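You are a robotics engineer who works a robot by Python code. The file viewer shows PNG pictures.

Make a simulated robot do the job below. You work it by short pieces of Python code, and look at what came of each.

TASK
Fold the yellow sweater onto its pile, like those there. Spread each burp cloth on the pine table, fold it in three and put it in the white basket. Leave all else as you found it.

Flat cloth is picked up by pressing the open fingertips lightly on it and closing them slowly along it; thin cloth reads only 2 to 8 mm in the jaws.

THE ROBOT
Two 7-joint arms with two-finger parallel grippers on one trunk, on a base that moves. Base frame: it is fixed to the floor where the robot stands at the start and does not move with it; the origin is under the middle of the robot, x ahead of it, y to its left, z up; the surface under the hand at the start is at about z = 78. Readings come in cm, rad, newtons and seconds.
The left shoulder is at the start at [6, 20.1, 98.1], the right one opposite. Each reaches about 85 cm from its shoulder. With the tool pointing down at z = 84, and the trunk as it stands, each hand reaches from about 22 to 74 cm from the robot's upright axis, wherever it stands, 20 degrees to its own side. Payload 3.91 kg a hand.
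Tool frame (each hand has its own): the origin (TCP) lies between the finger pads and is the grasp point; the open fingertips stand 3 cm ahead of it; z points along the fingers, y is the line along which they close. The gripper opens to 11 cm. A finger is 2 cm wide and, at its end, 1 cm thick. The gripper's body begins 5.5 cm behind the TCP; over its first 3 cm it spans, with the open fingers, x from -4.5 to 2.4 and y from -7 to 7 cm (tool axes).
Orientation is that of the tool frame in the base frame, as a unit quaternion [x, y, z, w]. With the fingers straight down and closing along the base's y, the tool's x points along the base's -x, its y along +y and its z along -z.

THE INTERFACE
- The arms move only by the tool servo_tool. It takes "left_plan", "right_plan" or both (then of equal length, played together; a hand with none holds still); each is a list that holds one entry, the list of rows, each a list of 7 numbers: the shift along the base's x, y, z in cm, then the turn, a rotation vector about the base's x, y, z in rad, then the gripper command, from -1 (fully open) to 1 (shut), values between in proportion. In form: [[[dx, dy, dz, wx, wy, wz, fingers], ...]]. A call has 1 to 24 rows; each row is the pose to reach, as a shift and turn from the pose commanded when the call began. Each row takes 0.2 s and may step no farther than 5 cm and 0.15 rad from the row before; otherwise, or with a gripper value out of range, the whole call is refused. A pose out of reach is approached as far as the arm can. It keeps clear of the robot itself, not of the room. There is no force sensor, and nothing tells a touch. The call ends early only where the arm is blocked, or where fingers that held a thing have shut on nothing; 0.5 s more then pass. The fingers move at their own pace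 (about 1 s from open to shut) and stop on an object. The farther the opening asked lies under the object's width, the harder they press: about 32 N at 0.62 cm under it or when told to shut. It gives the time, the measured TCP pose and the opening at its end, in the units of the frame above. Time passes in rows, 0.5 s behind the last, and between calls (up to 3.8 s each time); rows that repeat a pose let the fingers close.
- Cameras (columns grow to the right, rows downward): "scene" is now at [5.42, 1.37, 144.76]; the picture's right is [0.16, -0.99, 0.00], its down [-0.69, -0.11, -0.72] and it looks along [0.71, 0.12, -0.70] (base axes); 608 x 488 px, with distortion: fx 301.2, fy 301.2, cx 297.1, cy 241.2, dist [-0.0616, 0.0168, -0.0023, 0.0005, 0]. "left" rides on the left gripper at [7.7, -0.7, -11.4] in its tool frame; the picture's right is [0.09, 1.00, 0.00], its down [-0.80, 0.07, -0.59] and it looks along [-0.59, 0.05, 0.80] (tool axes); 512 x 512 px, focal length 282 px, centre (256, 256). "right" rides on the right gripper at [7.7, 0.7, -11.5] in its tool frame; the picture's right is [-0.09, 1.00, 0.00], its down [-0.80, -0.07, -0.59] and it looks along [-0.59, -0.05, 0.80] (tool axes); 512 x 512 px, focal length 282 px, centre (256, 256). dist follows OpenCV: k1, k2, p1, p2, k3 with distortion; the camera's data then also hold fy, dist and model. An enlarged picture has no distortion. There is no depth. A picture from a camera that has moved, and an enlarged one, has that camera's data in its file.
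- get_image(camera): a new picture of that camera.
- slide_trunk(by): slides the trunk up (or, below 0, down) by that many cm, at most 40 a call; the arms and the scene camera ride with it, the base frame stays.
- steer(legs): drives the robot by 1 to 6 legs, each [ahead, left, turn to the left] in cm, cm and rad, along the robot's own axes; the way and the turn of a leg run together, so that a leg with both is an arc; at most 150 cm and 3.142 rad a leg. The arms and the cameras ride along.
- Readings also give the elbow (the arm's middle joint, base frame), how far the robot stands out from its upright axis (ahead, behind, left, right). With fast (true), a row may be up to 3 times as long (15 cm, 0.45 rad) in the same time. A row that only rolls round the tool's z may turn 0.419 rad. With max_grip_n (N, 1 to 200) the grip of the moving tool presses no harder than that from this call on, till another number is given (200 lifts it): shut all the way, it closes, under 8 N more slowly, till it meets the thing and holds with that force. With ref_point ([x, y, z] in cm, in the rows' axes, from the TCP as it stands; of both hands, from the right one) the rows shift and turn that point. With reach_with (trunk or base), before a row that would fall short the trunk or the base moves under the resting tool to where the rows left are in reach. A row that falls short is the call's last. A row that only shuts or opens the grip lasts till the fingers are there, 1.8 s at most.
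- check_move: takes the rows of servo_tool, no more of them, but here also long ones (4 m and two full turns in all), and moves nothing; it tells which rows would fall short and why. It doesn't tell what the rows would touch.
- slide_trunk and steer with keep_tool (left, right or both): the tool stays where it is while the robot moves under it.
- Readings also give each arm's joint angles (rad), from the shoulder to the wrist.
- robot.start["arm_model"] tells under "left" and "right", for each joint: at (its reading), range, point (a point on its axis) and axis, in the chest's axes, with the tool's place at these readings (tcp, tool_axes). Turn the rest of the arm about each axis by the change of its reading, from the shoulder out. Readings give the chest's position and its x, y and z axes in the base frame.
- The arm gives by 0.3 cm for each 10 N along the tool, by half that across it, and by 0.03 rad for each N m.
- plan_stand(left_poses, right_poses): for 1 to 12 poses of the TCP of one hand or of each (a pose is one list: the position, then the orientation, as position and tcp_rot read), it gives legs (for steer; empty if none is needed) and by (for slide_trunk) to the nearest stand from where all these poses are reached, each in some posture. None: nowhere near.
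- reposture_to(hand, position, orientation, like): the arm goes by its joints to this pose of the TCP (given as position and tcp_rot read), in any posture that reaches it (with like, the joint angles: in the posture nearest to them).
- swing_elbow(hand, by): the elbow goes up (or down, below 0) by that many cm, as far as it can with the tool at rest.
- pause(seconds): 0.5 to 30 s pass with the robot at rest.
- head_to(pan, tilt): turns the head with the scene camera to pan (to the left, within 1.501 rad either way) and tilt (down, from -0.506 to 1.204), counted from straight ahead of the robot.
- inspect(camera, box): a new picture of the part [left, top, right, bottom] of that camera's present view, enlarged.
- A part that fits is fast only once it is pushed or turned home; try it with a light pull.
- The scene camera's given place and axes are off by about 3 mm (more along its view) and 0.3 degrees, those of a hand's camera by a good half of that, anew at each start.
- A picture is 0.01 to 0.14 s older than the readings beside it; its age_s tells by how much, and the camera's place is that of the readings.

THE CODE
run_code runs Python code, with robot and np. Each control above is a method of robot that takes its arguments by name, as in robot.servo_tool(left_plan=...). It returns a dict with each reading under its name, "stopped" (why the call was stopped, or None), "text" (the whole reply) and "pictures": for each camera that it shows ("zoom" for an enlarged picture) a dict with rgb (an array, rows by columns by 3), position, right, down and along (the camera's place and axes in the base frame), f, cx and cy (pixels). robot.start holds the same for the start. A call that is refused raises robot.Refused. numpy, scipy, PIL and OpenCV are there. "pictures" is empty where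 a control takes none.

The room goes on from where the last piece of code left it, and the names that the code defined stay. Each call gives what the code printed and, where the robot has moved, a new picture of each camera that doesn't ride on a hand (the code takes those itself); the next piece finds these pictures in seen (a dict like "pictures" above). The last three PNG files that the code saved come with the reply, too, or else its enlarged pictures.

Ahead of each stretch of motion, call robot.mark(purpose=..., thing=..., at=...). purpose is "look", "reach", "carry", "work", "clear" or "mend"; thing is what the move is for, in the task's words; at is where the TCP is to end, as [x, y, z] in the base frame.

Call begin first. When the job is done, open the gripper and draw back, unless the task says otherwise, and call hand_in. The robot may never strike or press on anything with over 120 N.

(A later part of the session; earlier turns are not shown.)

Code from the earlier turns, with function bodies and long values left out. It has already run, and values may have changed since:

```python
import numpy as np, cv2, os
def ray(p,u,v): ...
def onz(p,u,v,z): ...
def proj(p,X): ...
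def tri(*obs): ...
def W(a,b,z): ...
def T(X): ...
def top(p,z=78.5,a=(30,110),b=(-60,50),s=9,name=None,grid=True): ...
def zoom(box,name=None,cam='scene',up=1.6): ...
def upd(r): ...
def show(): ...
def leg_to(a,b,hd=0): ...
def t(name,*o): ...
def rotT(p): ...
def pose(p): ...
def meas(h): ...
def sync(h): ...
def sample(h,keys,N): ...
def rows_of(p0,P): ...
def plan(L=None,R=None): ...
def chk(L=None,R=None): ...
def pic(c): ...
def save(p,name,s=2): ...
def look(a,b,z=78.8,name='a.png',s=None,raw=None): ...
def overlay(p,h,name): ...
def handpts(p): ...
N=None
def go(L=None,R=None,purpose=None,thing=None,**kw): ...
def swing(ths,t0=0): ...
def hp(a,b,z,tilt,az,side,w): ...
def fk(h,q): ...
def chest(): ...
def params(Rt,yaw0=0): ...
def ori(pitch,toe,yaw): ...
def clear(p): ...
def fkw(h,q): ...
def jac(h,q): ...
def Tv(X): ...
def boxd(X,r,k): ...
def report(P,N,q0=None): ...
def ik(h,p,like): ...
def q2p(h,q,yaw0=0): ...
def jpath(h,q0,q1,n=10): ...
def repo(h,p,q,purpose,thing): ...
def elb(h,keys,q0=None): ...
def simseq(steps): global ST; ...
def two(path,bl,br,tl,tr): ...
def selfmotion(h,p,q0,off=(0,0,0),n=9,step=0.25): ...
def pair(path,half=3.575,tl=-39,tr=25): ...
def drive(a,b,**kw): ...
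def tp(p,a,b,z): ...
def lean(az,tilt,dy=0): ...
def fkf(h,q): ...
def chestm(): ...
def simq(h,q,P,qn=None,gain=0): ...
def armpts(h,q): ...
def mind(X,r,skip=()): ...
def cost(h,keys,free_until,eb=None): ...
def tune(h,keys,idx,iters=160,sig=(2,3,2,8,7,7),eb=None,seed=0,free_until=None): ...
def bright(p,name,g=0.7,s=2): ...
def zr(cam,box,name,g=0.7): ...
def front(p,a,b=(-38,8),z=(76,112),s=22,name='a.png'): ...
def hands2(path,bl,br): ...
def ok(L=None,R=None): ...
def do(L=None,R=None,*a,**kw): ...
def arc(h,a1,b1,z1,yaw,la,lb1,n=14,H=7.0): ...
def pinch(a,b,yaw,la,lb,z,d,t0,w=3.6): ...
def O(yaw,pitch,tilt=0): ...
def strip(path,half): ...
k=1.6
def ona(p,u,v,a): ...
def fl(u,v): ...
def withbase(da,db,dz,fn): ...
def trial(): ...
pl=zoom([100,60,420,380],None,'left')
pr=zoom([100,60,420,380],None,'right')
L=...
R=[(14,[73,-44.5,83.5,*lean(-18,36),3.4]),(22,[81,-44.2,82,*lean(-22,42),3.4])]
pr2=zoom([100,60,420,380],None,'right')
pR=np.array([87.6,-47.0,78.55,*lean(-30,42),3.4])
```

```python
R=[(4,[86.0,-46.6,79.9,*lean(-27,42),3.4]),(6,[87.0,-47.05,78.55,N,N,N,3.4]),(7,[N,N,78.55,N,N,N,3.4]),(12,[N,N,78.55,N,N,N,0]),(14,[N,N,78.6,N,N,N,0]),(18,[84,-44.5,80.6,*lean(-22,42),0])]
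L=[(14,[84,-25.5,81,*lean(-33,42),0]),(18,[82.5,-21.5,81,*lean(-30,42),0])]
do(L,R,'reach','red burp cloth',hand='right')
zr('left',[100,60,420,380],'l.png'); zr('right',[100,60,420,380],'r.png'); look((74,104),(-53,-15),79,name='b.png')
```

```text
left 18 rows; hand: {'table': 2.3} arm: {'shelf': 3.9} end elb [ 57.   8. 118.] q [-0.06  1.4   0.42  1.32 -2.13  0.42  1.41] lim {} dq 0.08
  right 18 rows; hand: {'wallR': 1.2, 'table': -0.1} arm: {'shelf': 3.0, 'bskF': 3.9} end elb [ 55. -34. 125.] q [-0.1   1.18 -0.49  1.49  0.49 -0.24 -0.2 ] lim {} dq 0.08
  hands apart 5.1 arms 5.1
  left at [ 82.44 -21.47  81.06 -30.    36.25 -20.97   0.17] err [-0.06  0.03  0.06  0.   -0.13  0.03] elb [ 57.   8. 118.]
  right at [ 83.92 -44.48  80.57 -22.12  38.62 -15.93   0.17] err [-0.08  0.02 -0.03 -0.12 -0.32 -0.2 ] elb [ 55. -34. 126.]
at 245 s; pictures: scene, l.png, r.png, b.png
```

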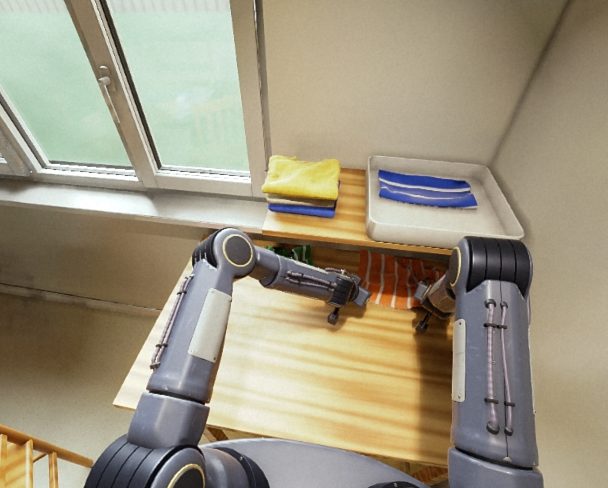

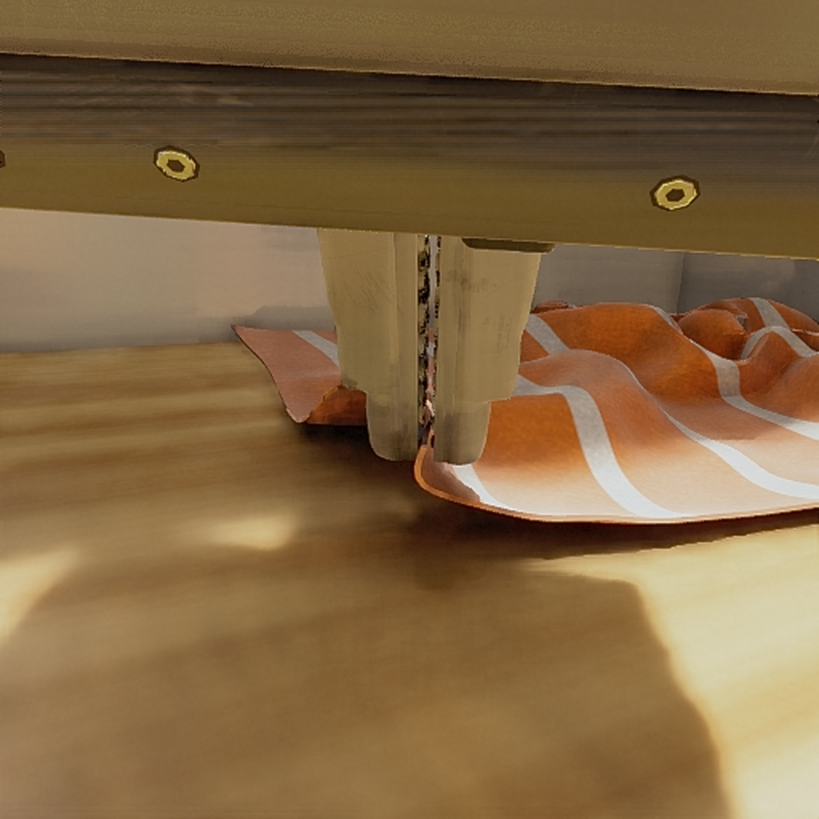

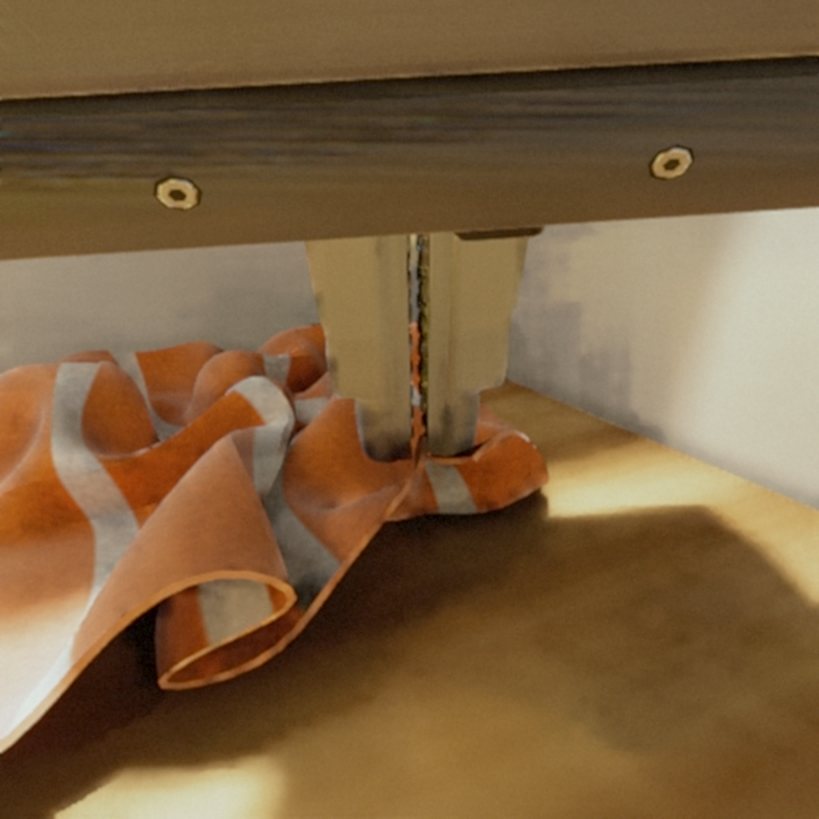

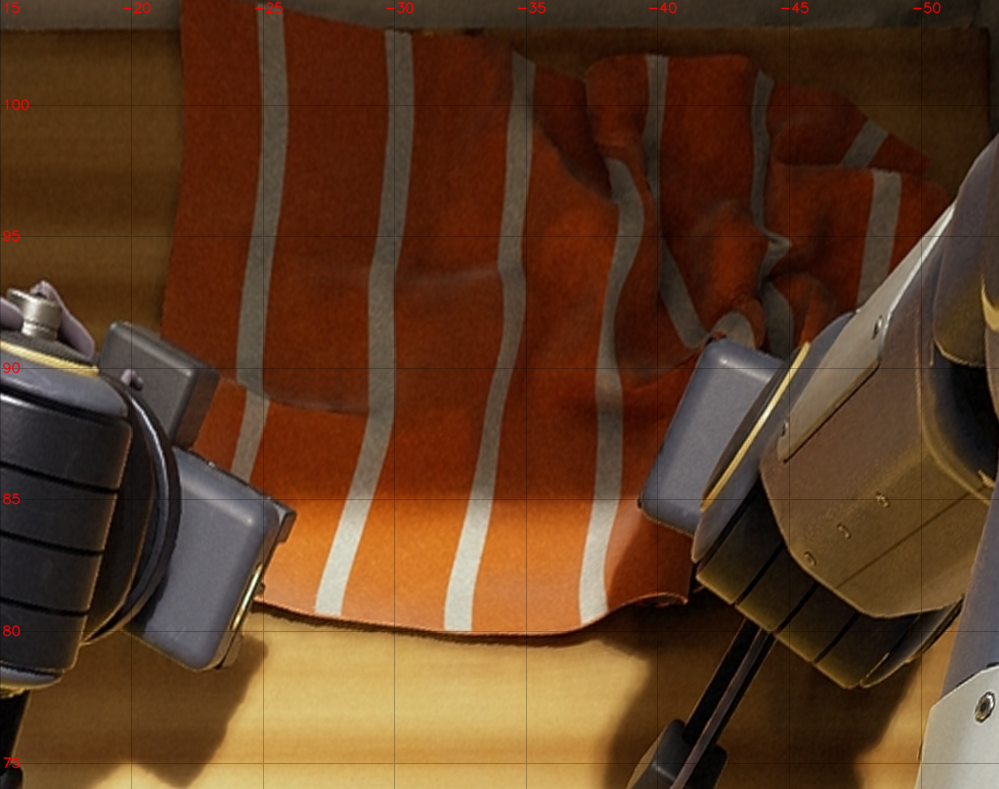

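```python
L1=[(5,[77.5,-16,81.5,*lean(-20,38),0])]; R1=[(5,[77.5,-41.5,81.5,*lean(-10,38),0])]
L2=[(6,[69.5,-7,90,*lean(-8,30),0]),(13,[70,-1.8,104.5,*lean(0,26),0])]; R2=[(6,[69.5,-33.3,90,*lean(-3,30),0]),(13,[70,-28.8,104.5,*lean(0,26),0])]
simseq([('go',L1,R1),('base',-6.4,2.5,0),('go',L2,R2)])
do(L1,R1,'work','red burp cloth')
robot.mark(purpose='work',thing='red burp cloth',at=[round(float(v),1) for v in W(69.5,-13,84)])
drive(11.5,-10)
do(L2,R2,'work','red burp cloth')
zr('left',[0,0,511,400],'l.png'); zr('right',[0,0,511,400],'r.png'); zoom([240,170,460,380],'a.png')
```

```text
left 5 rows; hand: {'table': 2.4} arm: {} end elb [ 57.  11. 121.] q [ 0.02  1.3   0.47  1.59 -2.21  0.64  1.64] lim {} dq 0.07
  right 5 rows; hand: {'wallR': 3.5, 'table': 2.1} arm: {} end elb [ 52. -40. 129.] q [ 0.02  0.99 -0.31  1.76  0.2  -0.32 -0.25] lim {} dq 0.07
   -> ok
base (-6.4, 2.5, 0)
  left 13 rows; hand: {'table': 3.9} arm: {} end elb [ 40.  21. 135.] q [ 0.11  0.74  0.71  1.59 -1.21  1.01  1.04] lim {} dq 0.1
  right 13 rows; hand: {'table': 3.9} arm: {} end elb [ 33. -27. 142.] q [-0.72  0.65 -0.83  1.65  0.2   0.57 -0.12] lim {} dq 0.09
   -> ok
  left 5 rows; hand: {'table': 2.4} arm: {} end elb [ 57.  11. 121.] q [ 0.02  1.3   0.47  1.59 -2.21  0.64  1.64] lim {} dq 0.07
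  right 5 rows; hand: {'wallR': 3.5, 'table': 2.1} arm: {} end elb [ 52. -40. 129.] q [ 0.02  0.99 -0.31  1.76  0.2  -0.32 -0.25] lim {} dq 0.07
  left at [ 77.43 -15.9   81.53 -20.24  35.73 -13.13   0.17] err [-0.07  0.1   0.03 -0.24  0.02 -0.13] elb [ 56.  12. 121.]
  right at [ 77.39 -41.56  81.53 -10.17  37.52  -6.65   0.17] err [-0.11 -0.06  0.03 -0.17  0.1  -0.05] elb [ 52. -40. 129.]
left T [ 69.22 -12.81  83.93] w 0.17 elbow [ 49.98  14.   120.6 ] q [0.028, 1.29, 0.476, 1.604, -2.22, 0.646, 1.644]
right T [ 69.18 -38.72  83.89] w 0.17 elbow [ 45.77 -37.23 129.4 ] q [0.021, 0.988, -0.304, 1.768, 0.192, -0.333, -0.248]
robot [ 11.09 -10.01] -0.003 out [60.0, 29.0, 31.0, 34.0] trunk [-56.6, 2.4] stopped None t 248.4
  left 13 rows; hand: {'table': 3.9} arm: {} end elb [ 40.  21. 135.] q [ 0.11  0.74  0.71  1.58 -1.21  1.01  1.04] lim {} dq 0.1
  right 13 rows; hand: {'table': 3.9} arm: {} end elb [ 33. -27. 142.] q [-0.71  0.66 -0.83  1.64  0.2   0.57 -0.12] lim {} dq 0.09
  left at [ 70.06  -1.78 104.51  -0.21  25.93   0.02   0.17] err [ 0.06  0.02  0.01 -0.21 -0.07  0.02] elb [ 40.  21. 135.]
  right at [ 70.06 -28.76 104.49  -0.19  26.38  -0.15   0.17] err [ 0.06  0.04 -0.01 -0.19  0.38 -0.15] elb [ 33. -27. 142.]
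at 254 s; pictures: scene, l.png, r.png, a.png
```

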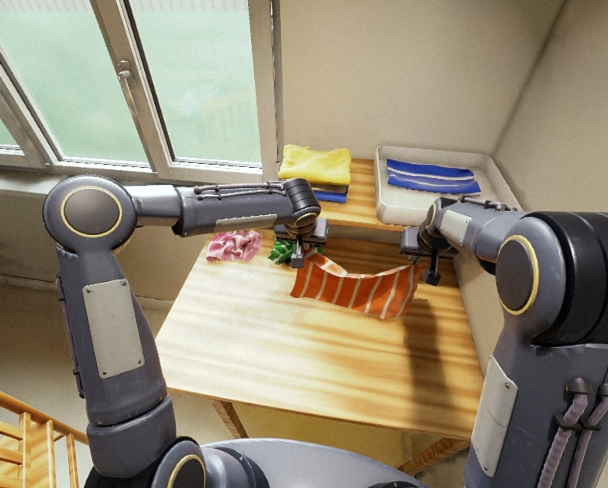

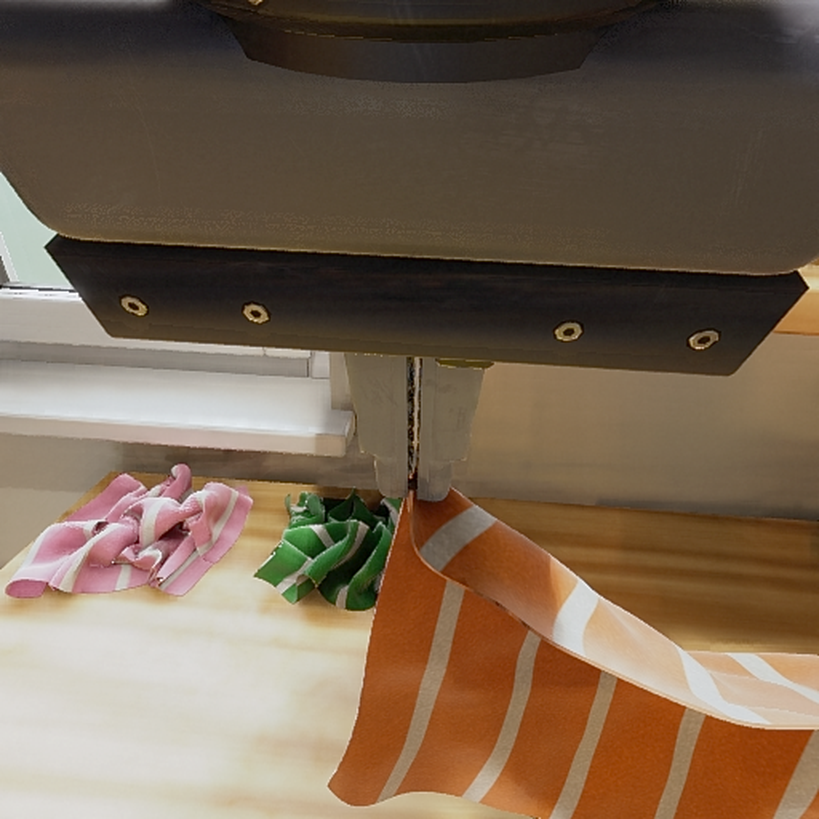

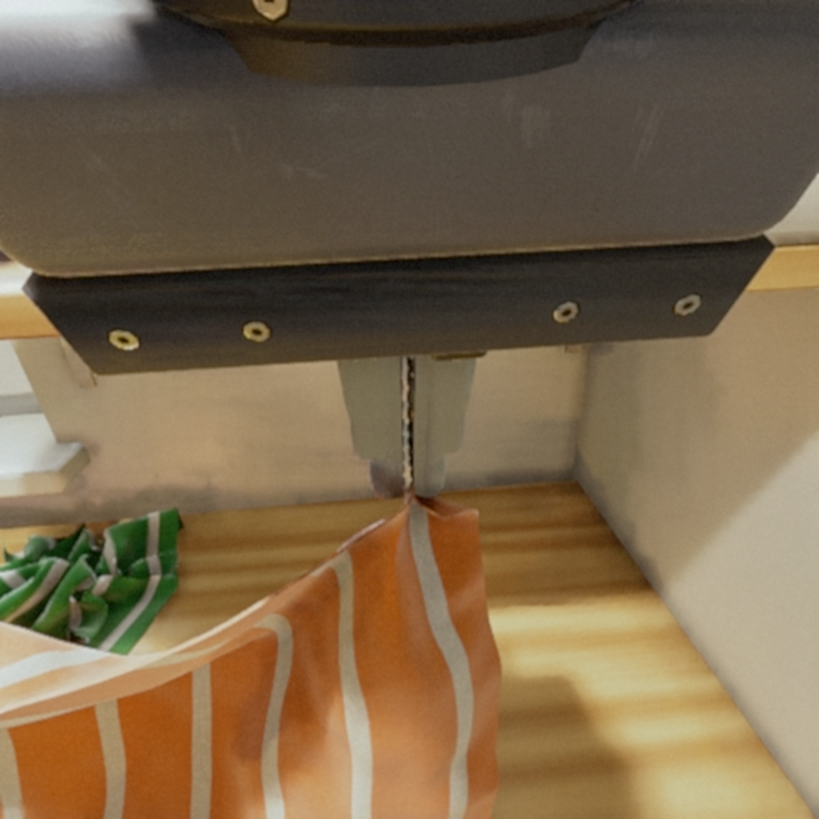

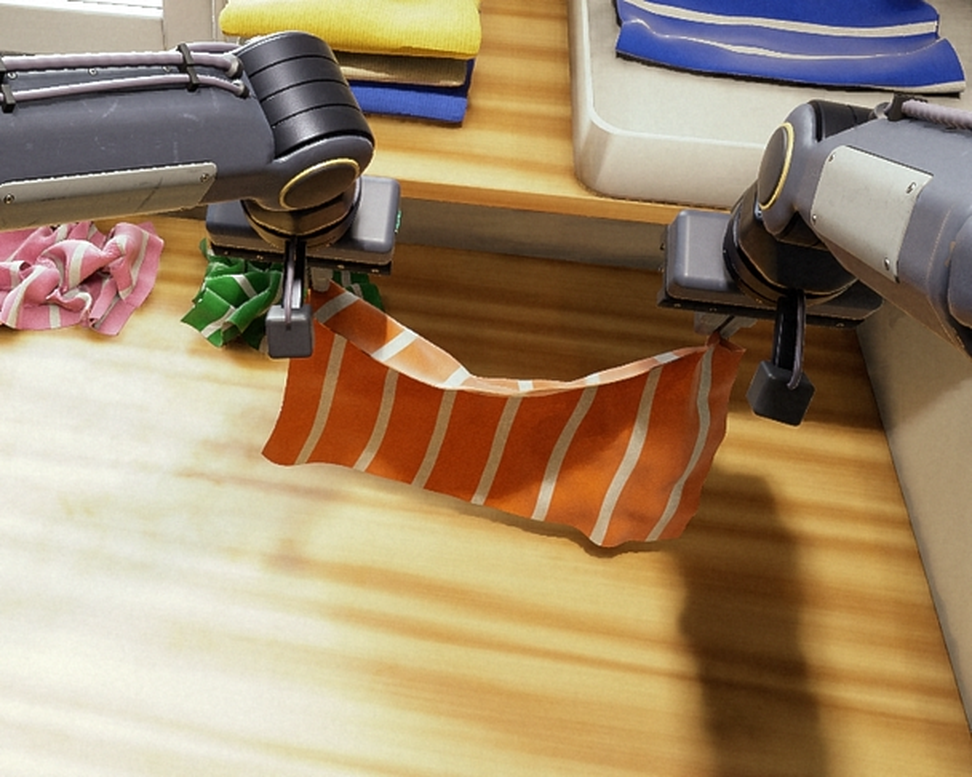

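```python
ps=zoom([240,170,460,380]); pl=zoom([0,0,511,400],None,'left'); pr=zoom([0,0,511,400],None,'right'); print(pl['rgb'].shape)
t('hem L corner',(ps,262/k,455/k),(pl,*fl(328,785)))
t('hem stripe1',(ps,301/k,463/k),(pl,*fl(382,800)))
t('hem stripe2',(ps,360/k,470/k),(pl,*fl(470,797)))
t('top R corner',(ps,745/k,350/k),(pr,*fl(477,510)))
for nm,(u,v) in (('s4',(477,502)),('s5',(538,520)),('s6',(598,544)),('s7',(652,541)),('c',(690,525))): print(nm,T(onz(ps,u/k,v/k,80)),T(onz(ps,u/k,v/k,82)))
save(pic('right'),'r.png',1.6); save(pic('left'),'l.png',1.6)
```

```text
(512, 512, 3)
hem L corner [68.33  1.62 85.95] [0.1, 0.1]
hem stripe1 [67.91 -1.44 86.14] [0.11, 0.11]
hem stripe2 [69.31 -6.13 84.16] [0.15, 0.15]
top R corner [ 70.06 -31.47 102.76] [0.25, 0.25]
s4 [ 70.69 -16.26  80.  ] [ 69.33 -16.07  82.  ]
s5 [ 69.74 -21.36  80.  ] [ 68.4  -21.04  82.  ]
s6 [ 68.22 -26.21  80.  ] [ 66.92 -25.77  82.  ]
s7 [ 69.22 -30.6   80.  ] [ 67.89 -30.05  82.  ]
c [ 71.27 -33.84  80.  ] [ 69.9 -33.2  82. ]
at 254 s; pictures: r.png, l.png
```

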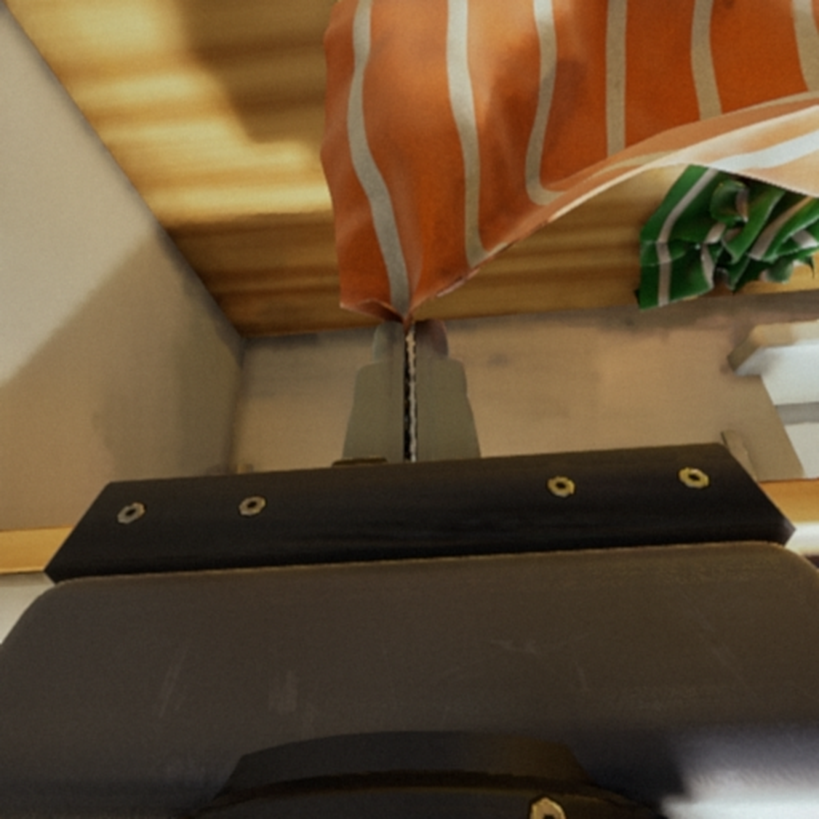

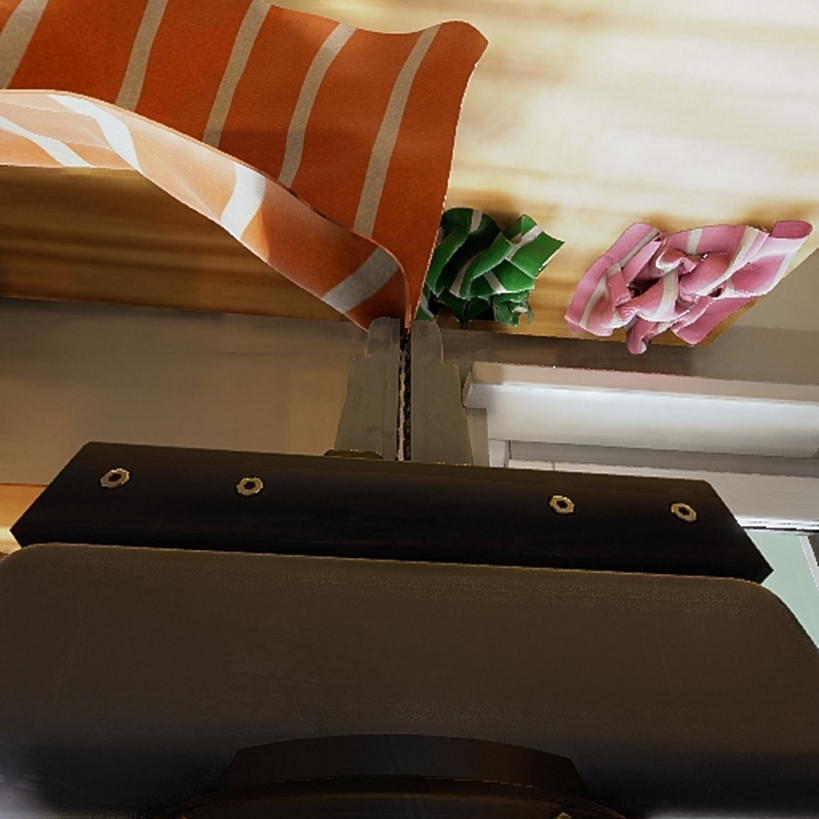

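```python
L=[(4,[70.5,2.2,101.5,*lean(0,26),0]),(7,[67,3.0,97.6,*lean(0,21),0]),(12,[60,3.1,90.5,*lean(0,11),0]),(17,[52.8,3.1,82.6,*lean(0,1),0]),(22,[46.3,3.1,79.4,*lean(0,-2),0])]
R=[(4,[70.5,-27.6,104,*lean(0,26),0]),(7,[67,-27.2,100.3,*lean(0,21),0]),(12,[59.3,-27.2,92.5,*lean(0,10),0]),(17,[51,-27.2,83,*lean(0,0),0]),(22,[43.8,-27.2,79.4,*lean(0,-2),0])]
do(L,R,'work','red burp cloth')
zr('left',[0,0,511,400],'l.png'); zr('right',[0,0,511,400],'r.png'); look((38,74),(-38,10),78.3,name='a.png')
```

```text
left 22 rows; hand: {'shelf': 3.9, 'table': 1.4} arm: {} end elb [ 45.  23. 127.] q [ 0.26  1.    0.42  2.13 -1.46  0.71  1.43] lim {} dq 0.05
  right 22 rows; hand: {'bskF': 3.6, 'table': 1.4} arm: {} end elb [ 43. -27. 134.] q [-0.41  0.96 -0.46  2.23  0.33  0.09 -0.2 ] lim {} dq 0.06
  left at [46.37  3.05 79.4  -0.16 -1.64 -0.11  0.17] err [ 0.07 -0.05  0.   -0.16  0.36 -0.11] elb [ 45.  23. 127.]
  right at [ 43.83 -27.15  79.46  -0.15  -1.98  -0.06   0.17] err [ 0.03  0.05  0.06 -0.15  0.02 -0.06] elb [ 43. -27. 134.]
at 259 s; pictures: scene, l.png, r.png, a.png
```

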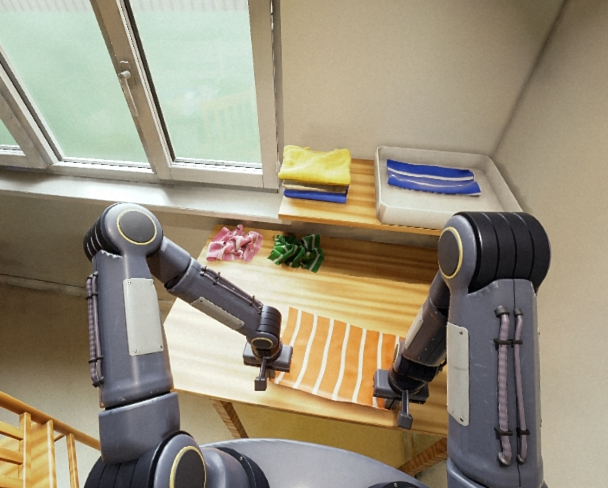

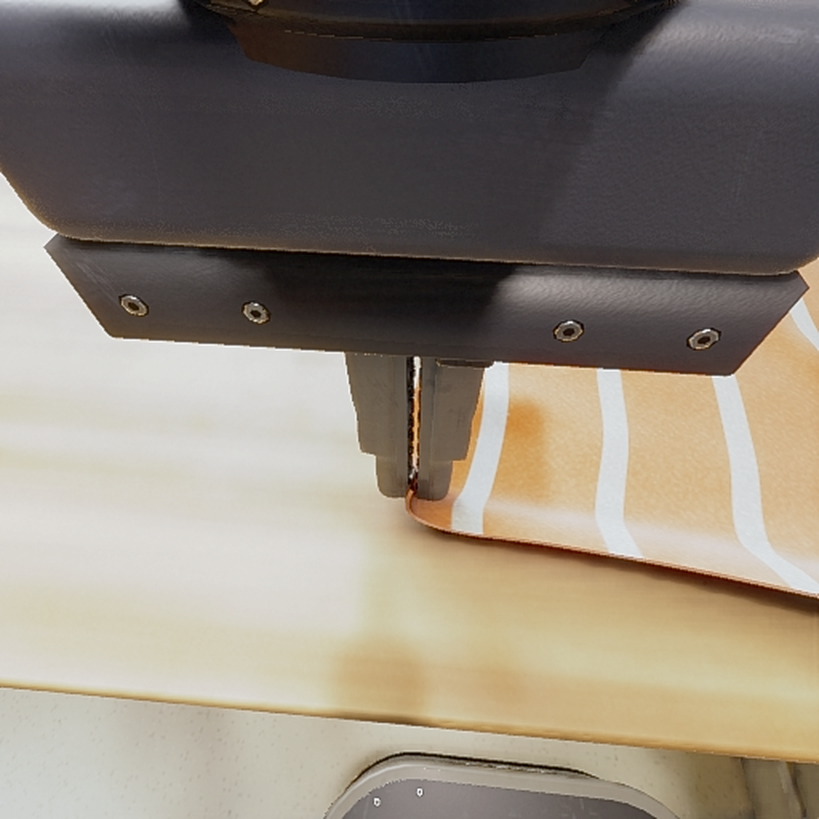

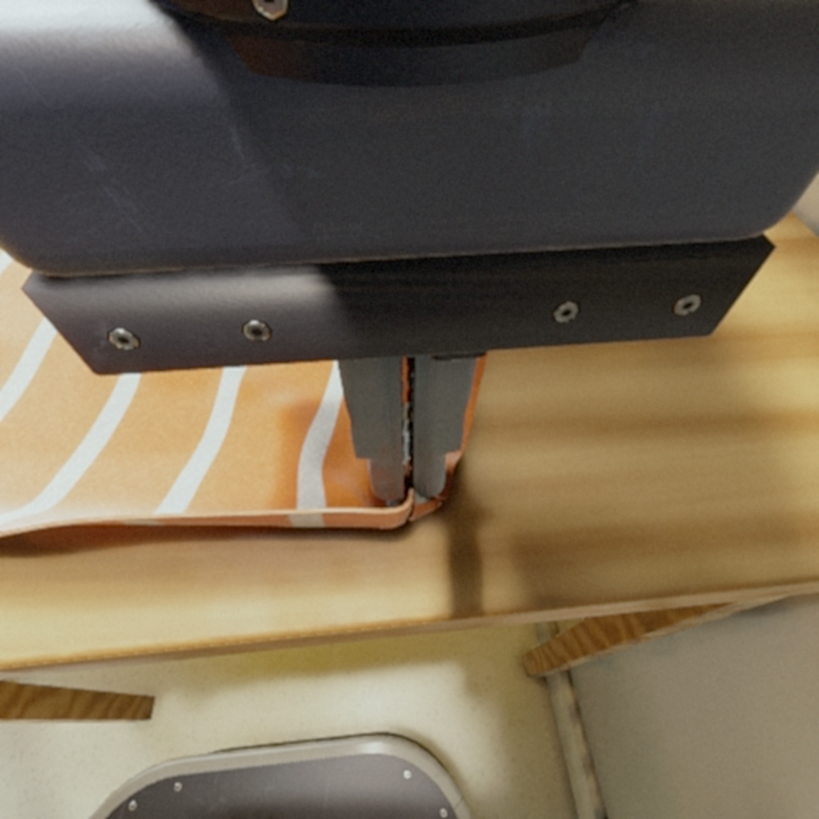

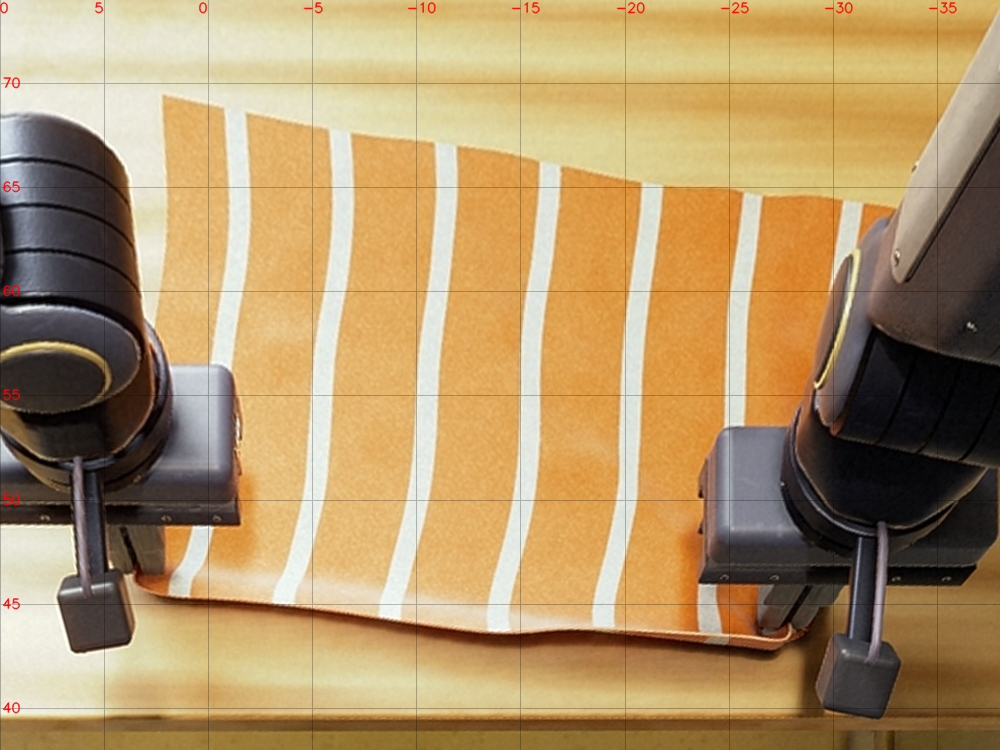

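```python
look((60,72),(-36,-12),78.3,name='a.png',raw='b.png'); look((39,50),(-32,-10),78.3,name='c.png')
```

```text
at 259 s; pictures: b.png, a.png, c.png
```

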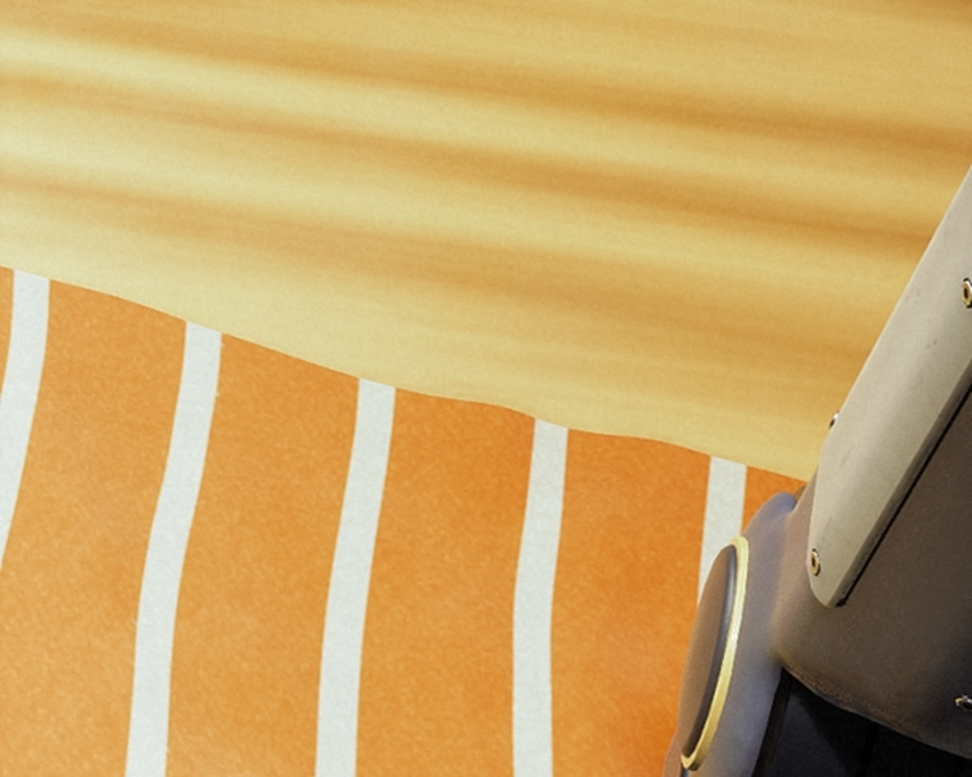

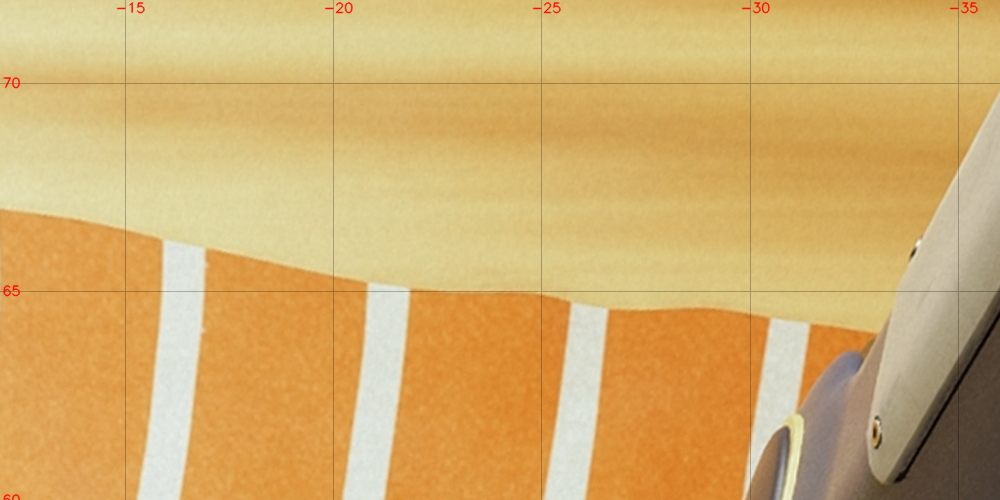

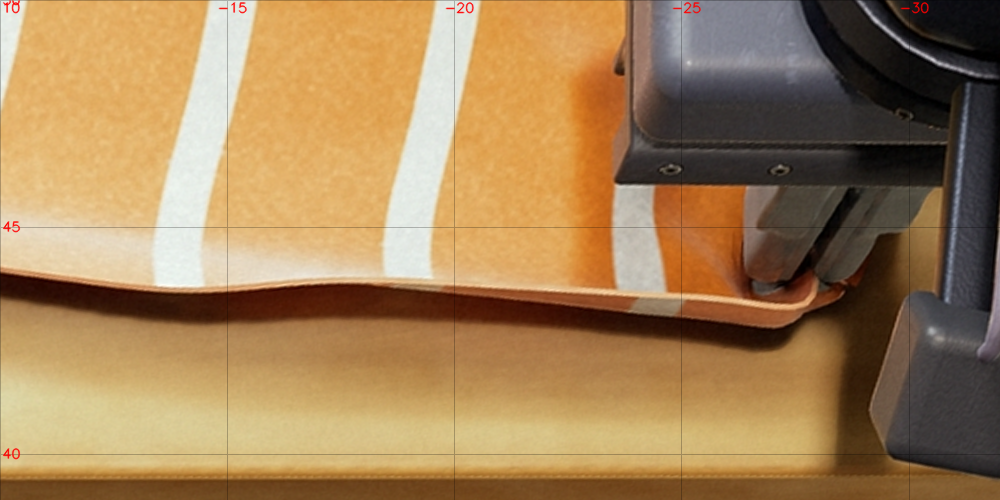

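```python
L=[(4,[43.9,3.2,79.2,0,0,0,0]),(5,[43.8,3.3,78.95,N,N,N,0]),(7,[43.8,3.9,79.0,N,N,N,2.4]),(9,[43.8,6.3,79.3,N,N,N,2.4]),(12,[47,6,85,0,2,0,3.4]),(21,[62.5,-29.5,82.5,-3,8,0,3.6])]
R=[(4,[43.8,-27.3,79.2,0,0,0,0]),(5,[43.8,-27.4,78.95,N,N,N,0]),(7,[43.7,-28.0,79.0,N,N,N,2.4]),(10,[43.3,-31.8,79.1,N,N,N,2.4]),(14,[43.2,-32.5,82.5,0,0,0.6,3.6]),(21,[43.2,-32.5,82.5])]
do(L,R,'work','red burp cloth')
look((38,74),(-38,10),78.2,name='a.png'); top(pic('left'),78.2,(52,72),(-40,-20),40,'b.png'); top(pic('right'),78.2,(36,56),(-42,-20),40,'c.png');
```

```text
left 25 rows; hand: {'table': 1.0} arm: {} end elb [ 48.  -3. 118.] q [-0.42  1.55  0.62  0.95 -1.18  1.13  1.19] lim {} dq 0.17
  right 25 rows; hand: {'table': 1.0} arm: {} end elb [ 40. -32. 137.] q [-0.29  0.78 -0.52  2.3   0.21  0.1  -0.3 ] lim {} dq 0.05
  hands apart 1.3 arms 1.3
  left at [ 62.57 -29.52  82.58  -3.01   8.11  -0.24   3.43] err [ 0.07 -0.02  0.08 -0.01  0.11 -0.24] elb [ 48.  -3. 118.]
  right at [ 43.22 -32.54  82.51   0.08  -0.19   0.26   3.57] err [ 0.02 -0.04  0.01  0.08 -0.19 -0.34] elb [ 40. -32. 137.]
at 266 s; pictures: scene, a.png, b.png, c.png
```

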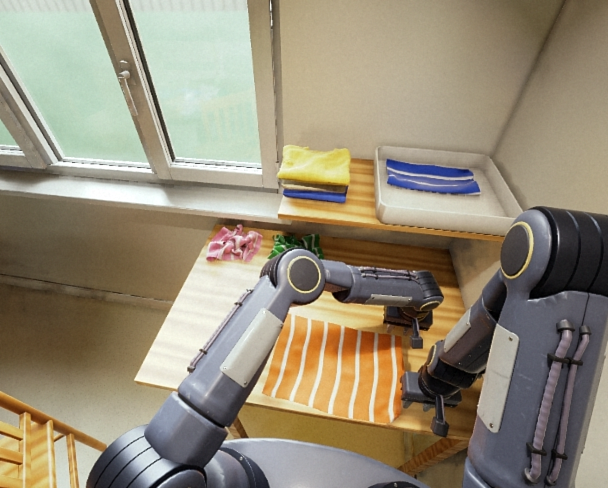

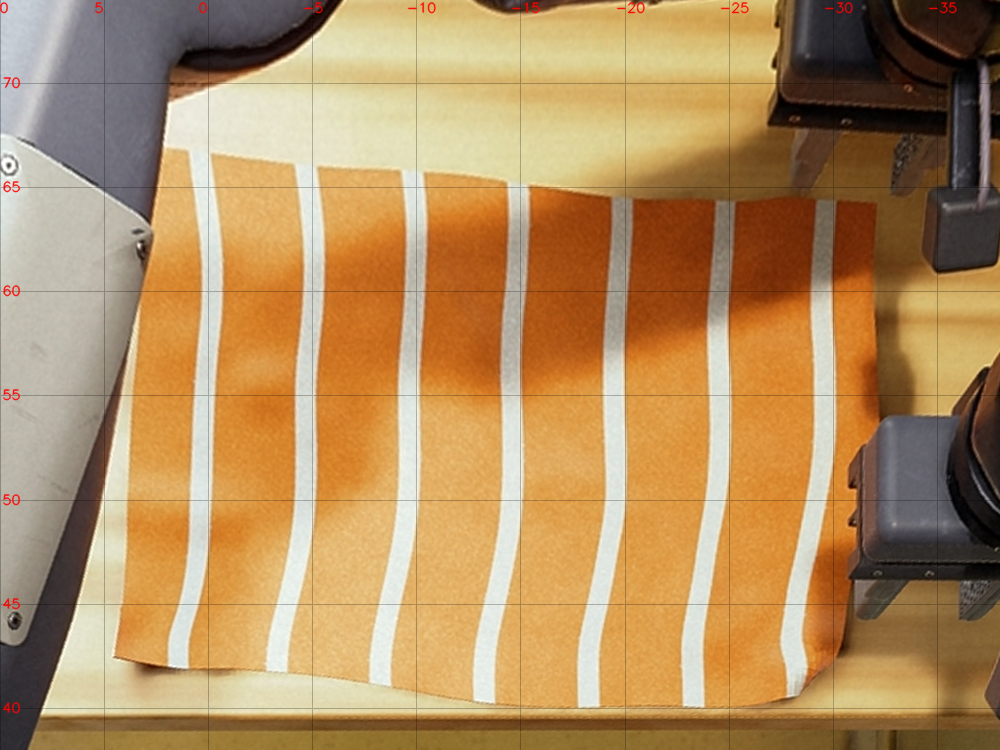

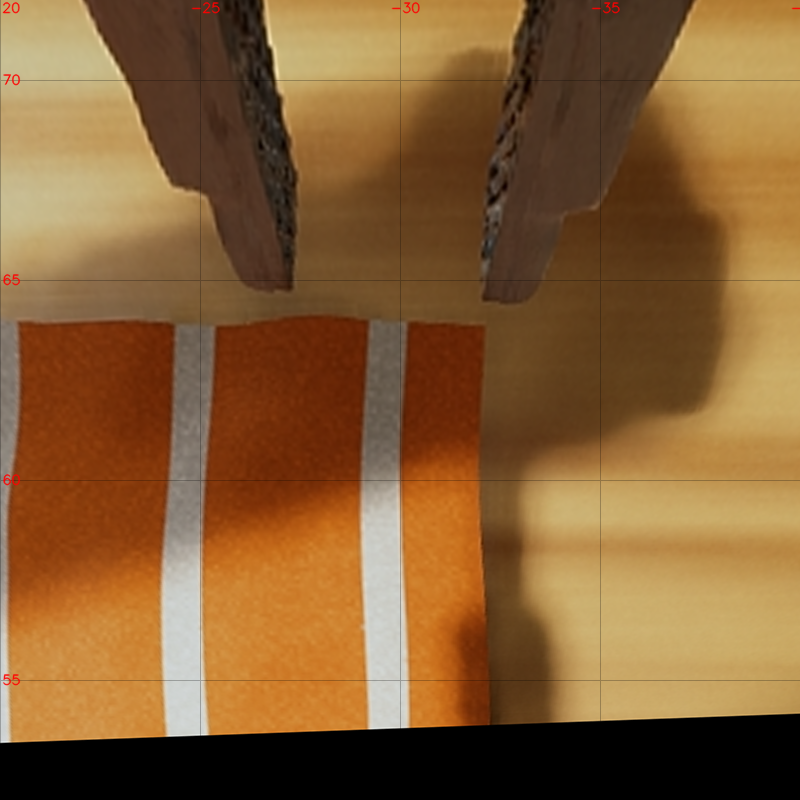

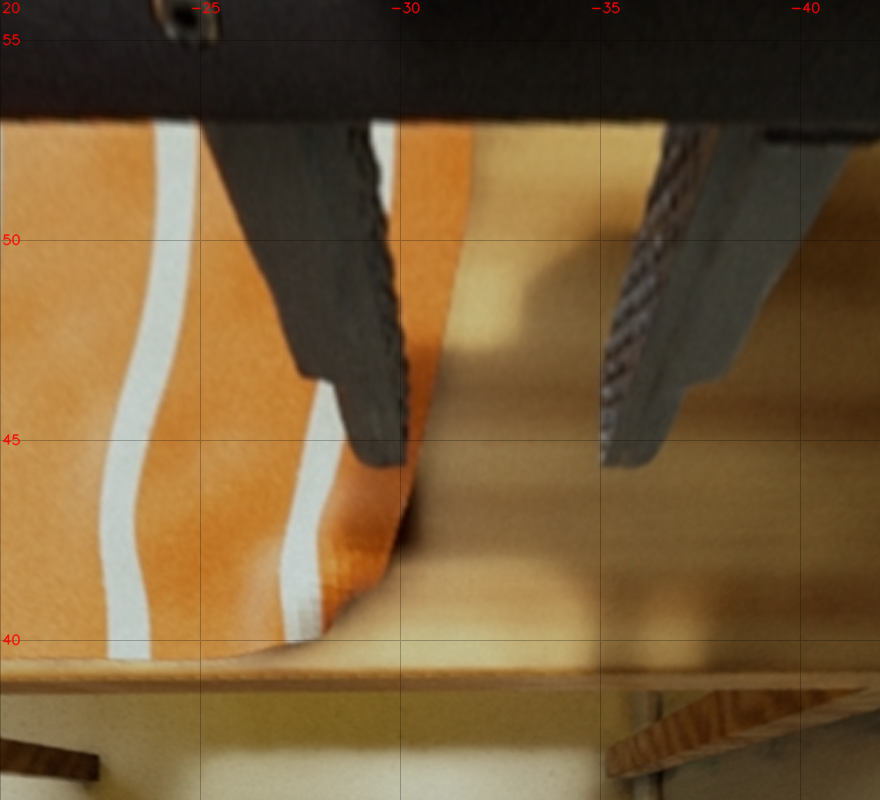

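```python
L=pinch(62.3,-31.1,0,8,0.6,78.1,(0.05,1.1),3); R=pinch(42.0,-29.0,0,0,0.6,77.97,(0.05,1.1),3)
do(L,R,'reach','red burp cloth'); zr('right',[170,120,350,300],'a.png'); zr('left',[170,120,350,300],'b.png');
```

```text
left 13 rows; hand: {'table': -0.1} arm: {} end elb [ 48.  -4. 115.] q [-0.44  1.64  0.57  0.89 -1.18  1.08  1.24] lim {} dq 0.05
  right 13 rows; hand: {'table': -0.1} arm: {} end elb [ 44. -29. 133.] q [-0.3   0.98 -0.38  2.29  0.29 -0.08 -0.21] lim {} dq 0.06
  hands apart 1.6 arms 1.6
  left at [ 62.35 -30.13  78.29   0.12   8.14   0.21   0.17] err [-0.   -0.13  0.19  0.12  0.14 -0.39] elb [ 48.  -4. 115.]
  right at [ 42.07 -27.99  78.14   0.2   -0.03   0.58   0.32] err [ 0.02 -0.09  0.17  0.2  -0.03 -0.02] elb [ 44. -29. 133.]
at 270 s; pictures: scene, a.png, b.png
```

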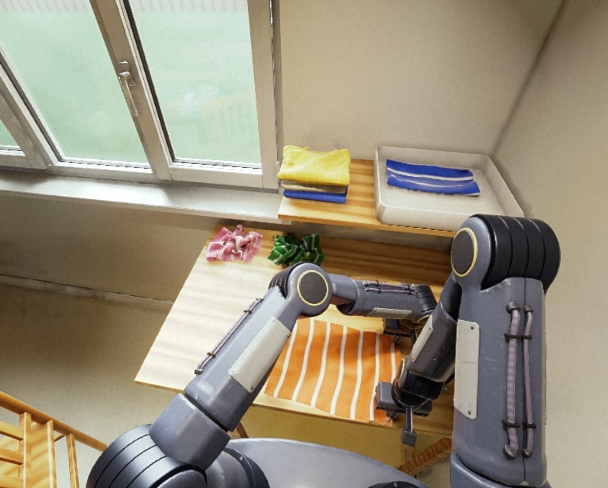

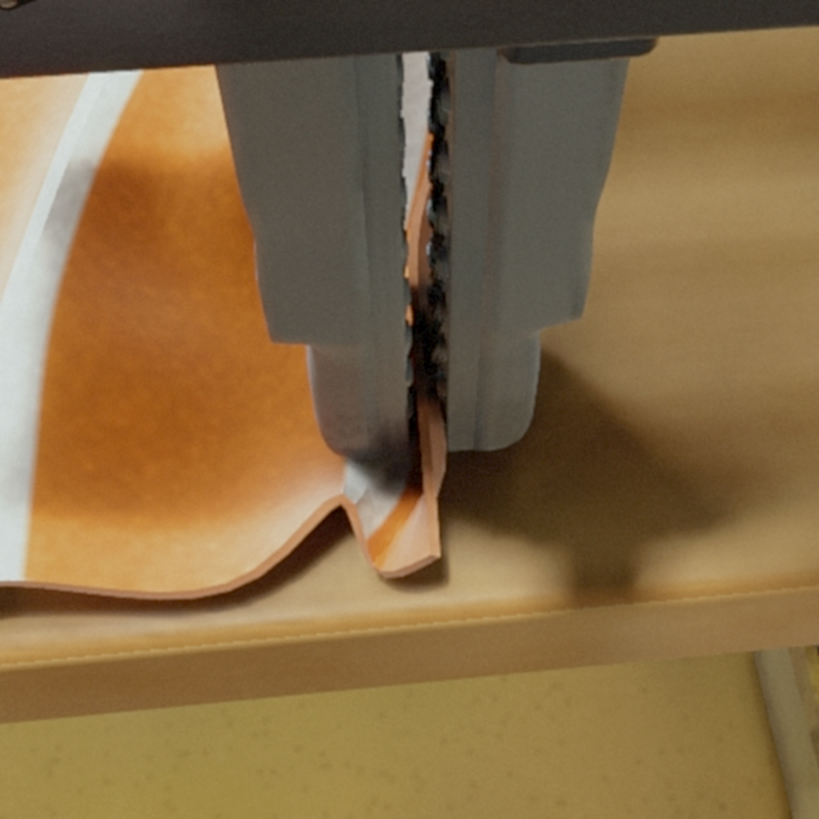

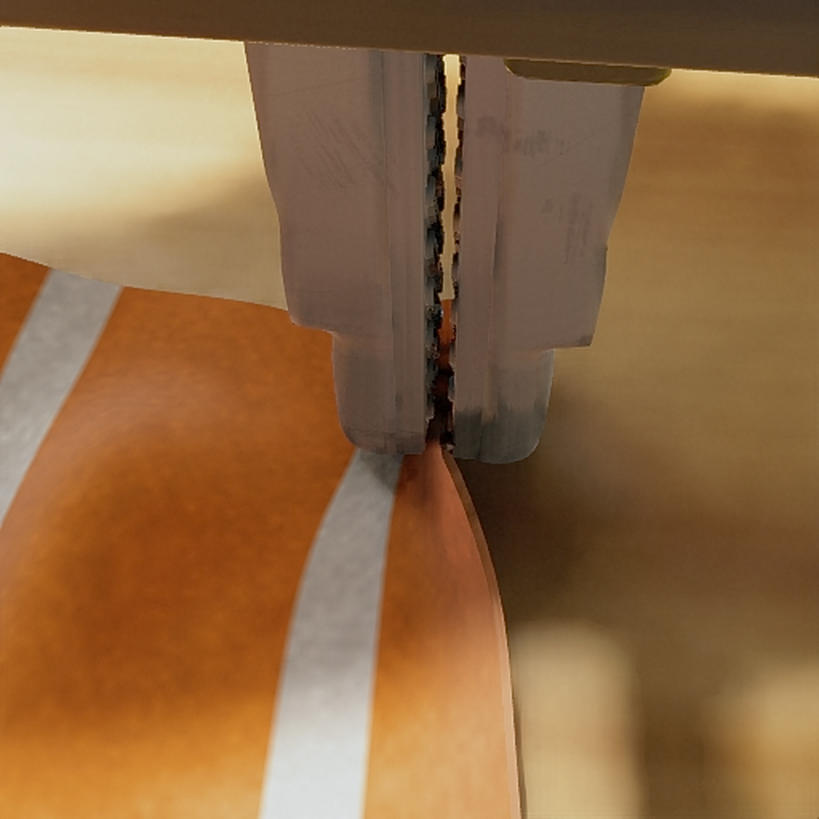

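```python
L=arc('left',63.6,-12.0,79.3,2,8,-12,H=4.6); R=arc('right',42.8,-10.6,79.3,2,0,-12,H=4.6)
do(L,R,'work','red burp cloth'); look((38,74),(-38,10),78.4,name='a.png'); top(pic('left'),78.5,(52,72),(-26,-2),40,'b.png'); top(pic('right'),78.5,(36,56),(-26,-2),40,'c.png');
```

```text
left 14 rows; hand: {'table': 0.7} arm: {} end elb [ 50.  16. 120.] q [ 0.1   1.29  0.57  1.52 -1.31  0.71  1.23] lim {} dq 0.07
  right 14 rows; hand: {'table': 0.7} arm: {} end elb [ 30.  -5. 131.] q [-1.2   1.32 -0.59  1.94  0.54  0.47  0.31] lim {} dq 0.11
  hands apart 2.1 arms 2.1
  left at [ 63.6  -11.91  79.35   1.96   7.73 -12.     0.17] err [ 0.    0.09  0.05 -0.04 -0.27  0.  ] elb [ 50.  16. 120.]
  right at [ 42.92 -10.52  79.26   2.04   0.29 -12.19   0.17] err [ 0.12  0.08 -0.04  0.04  0.29 -0.19] elb [ 29.  -4. 130.]
at 273 s; pictures: scene, a.png, b.png, c.png
```

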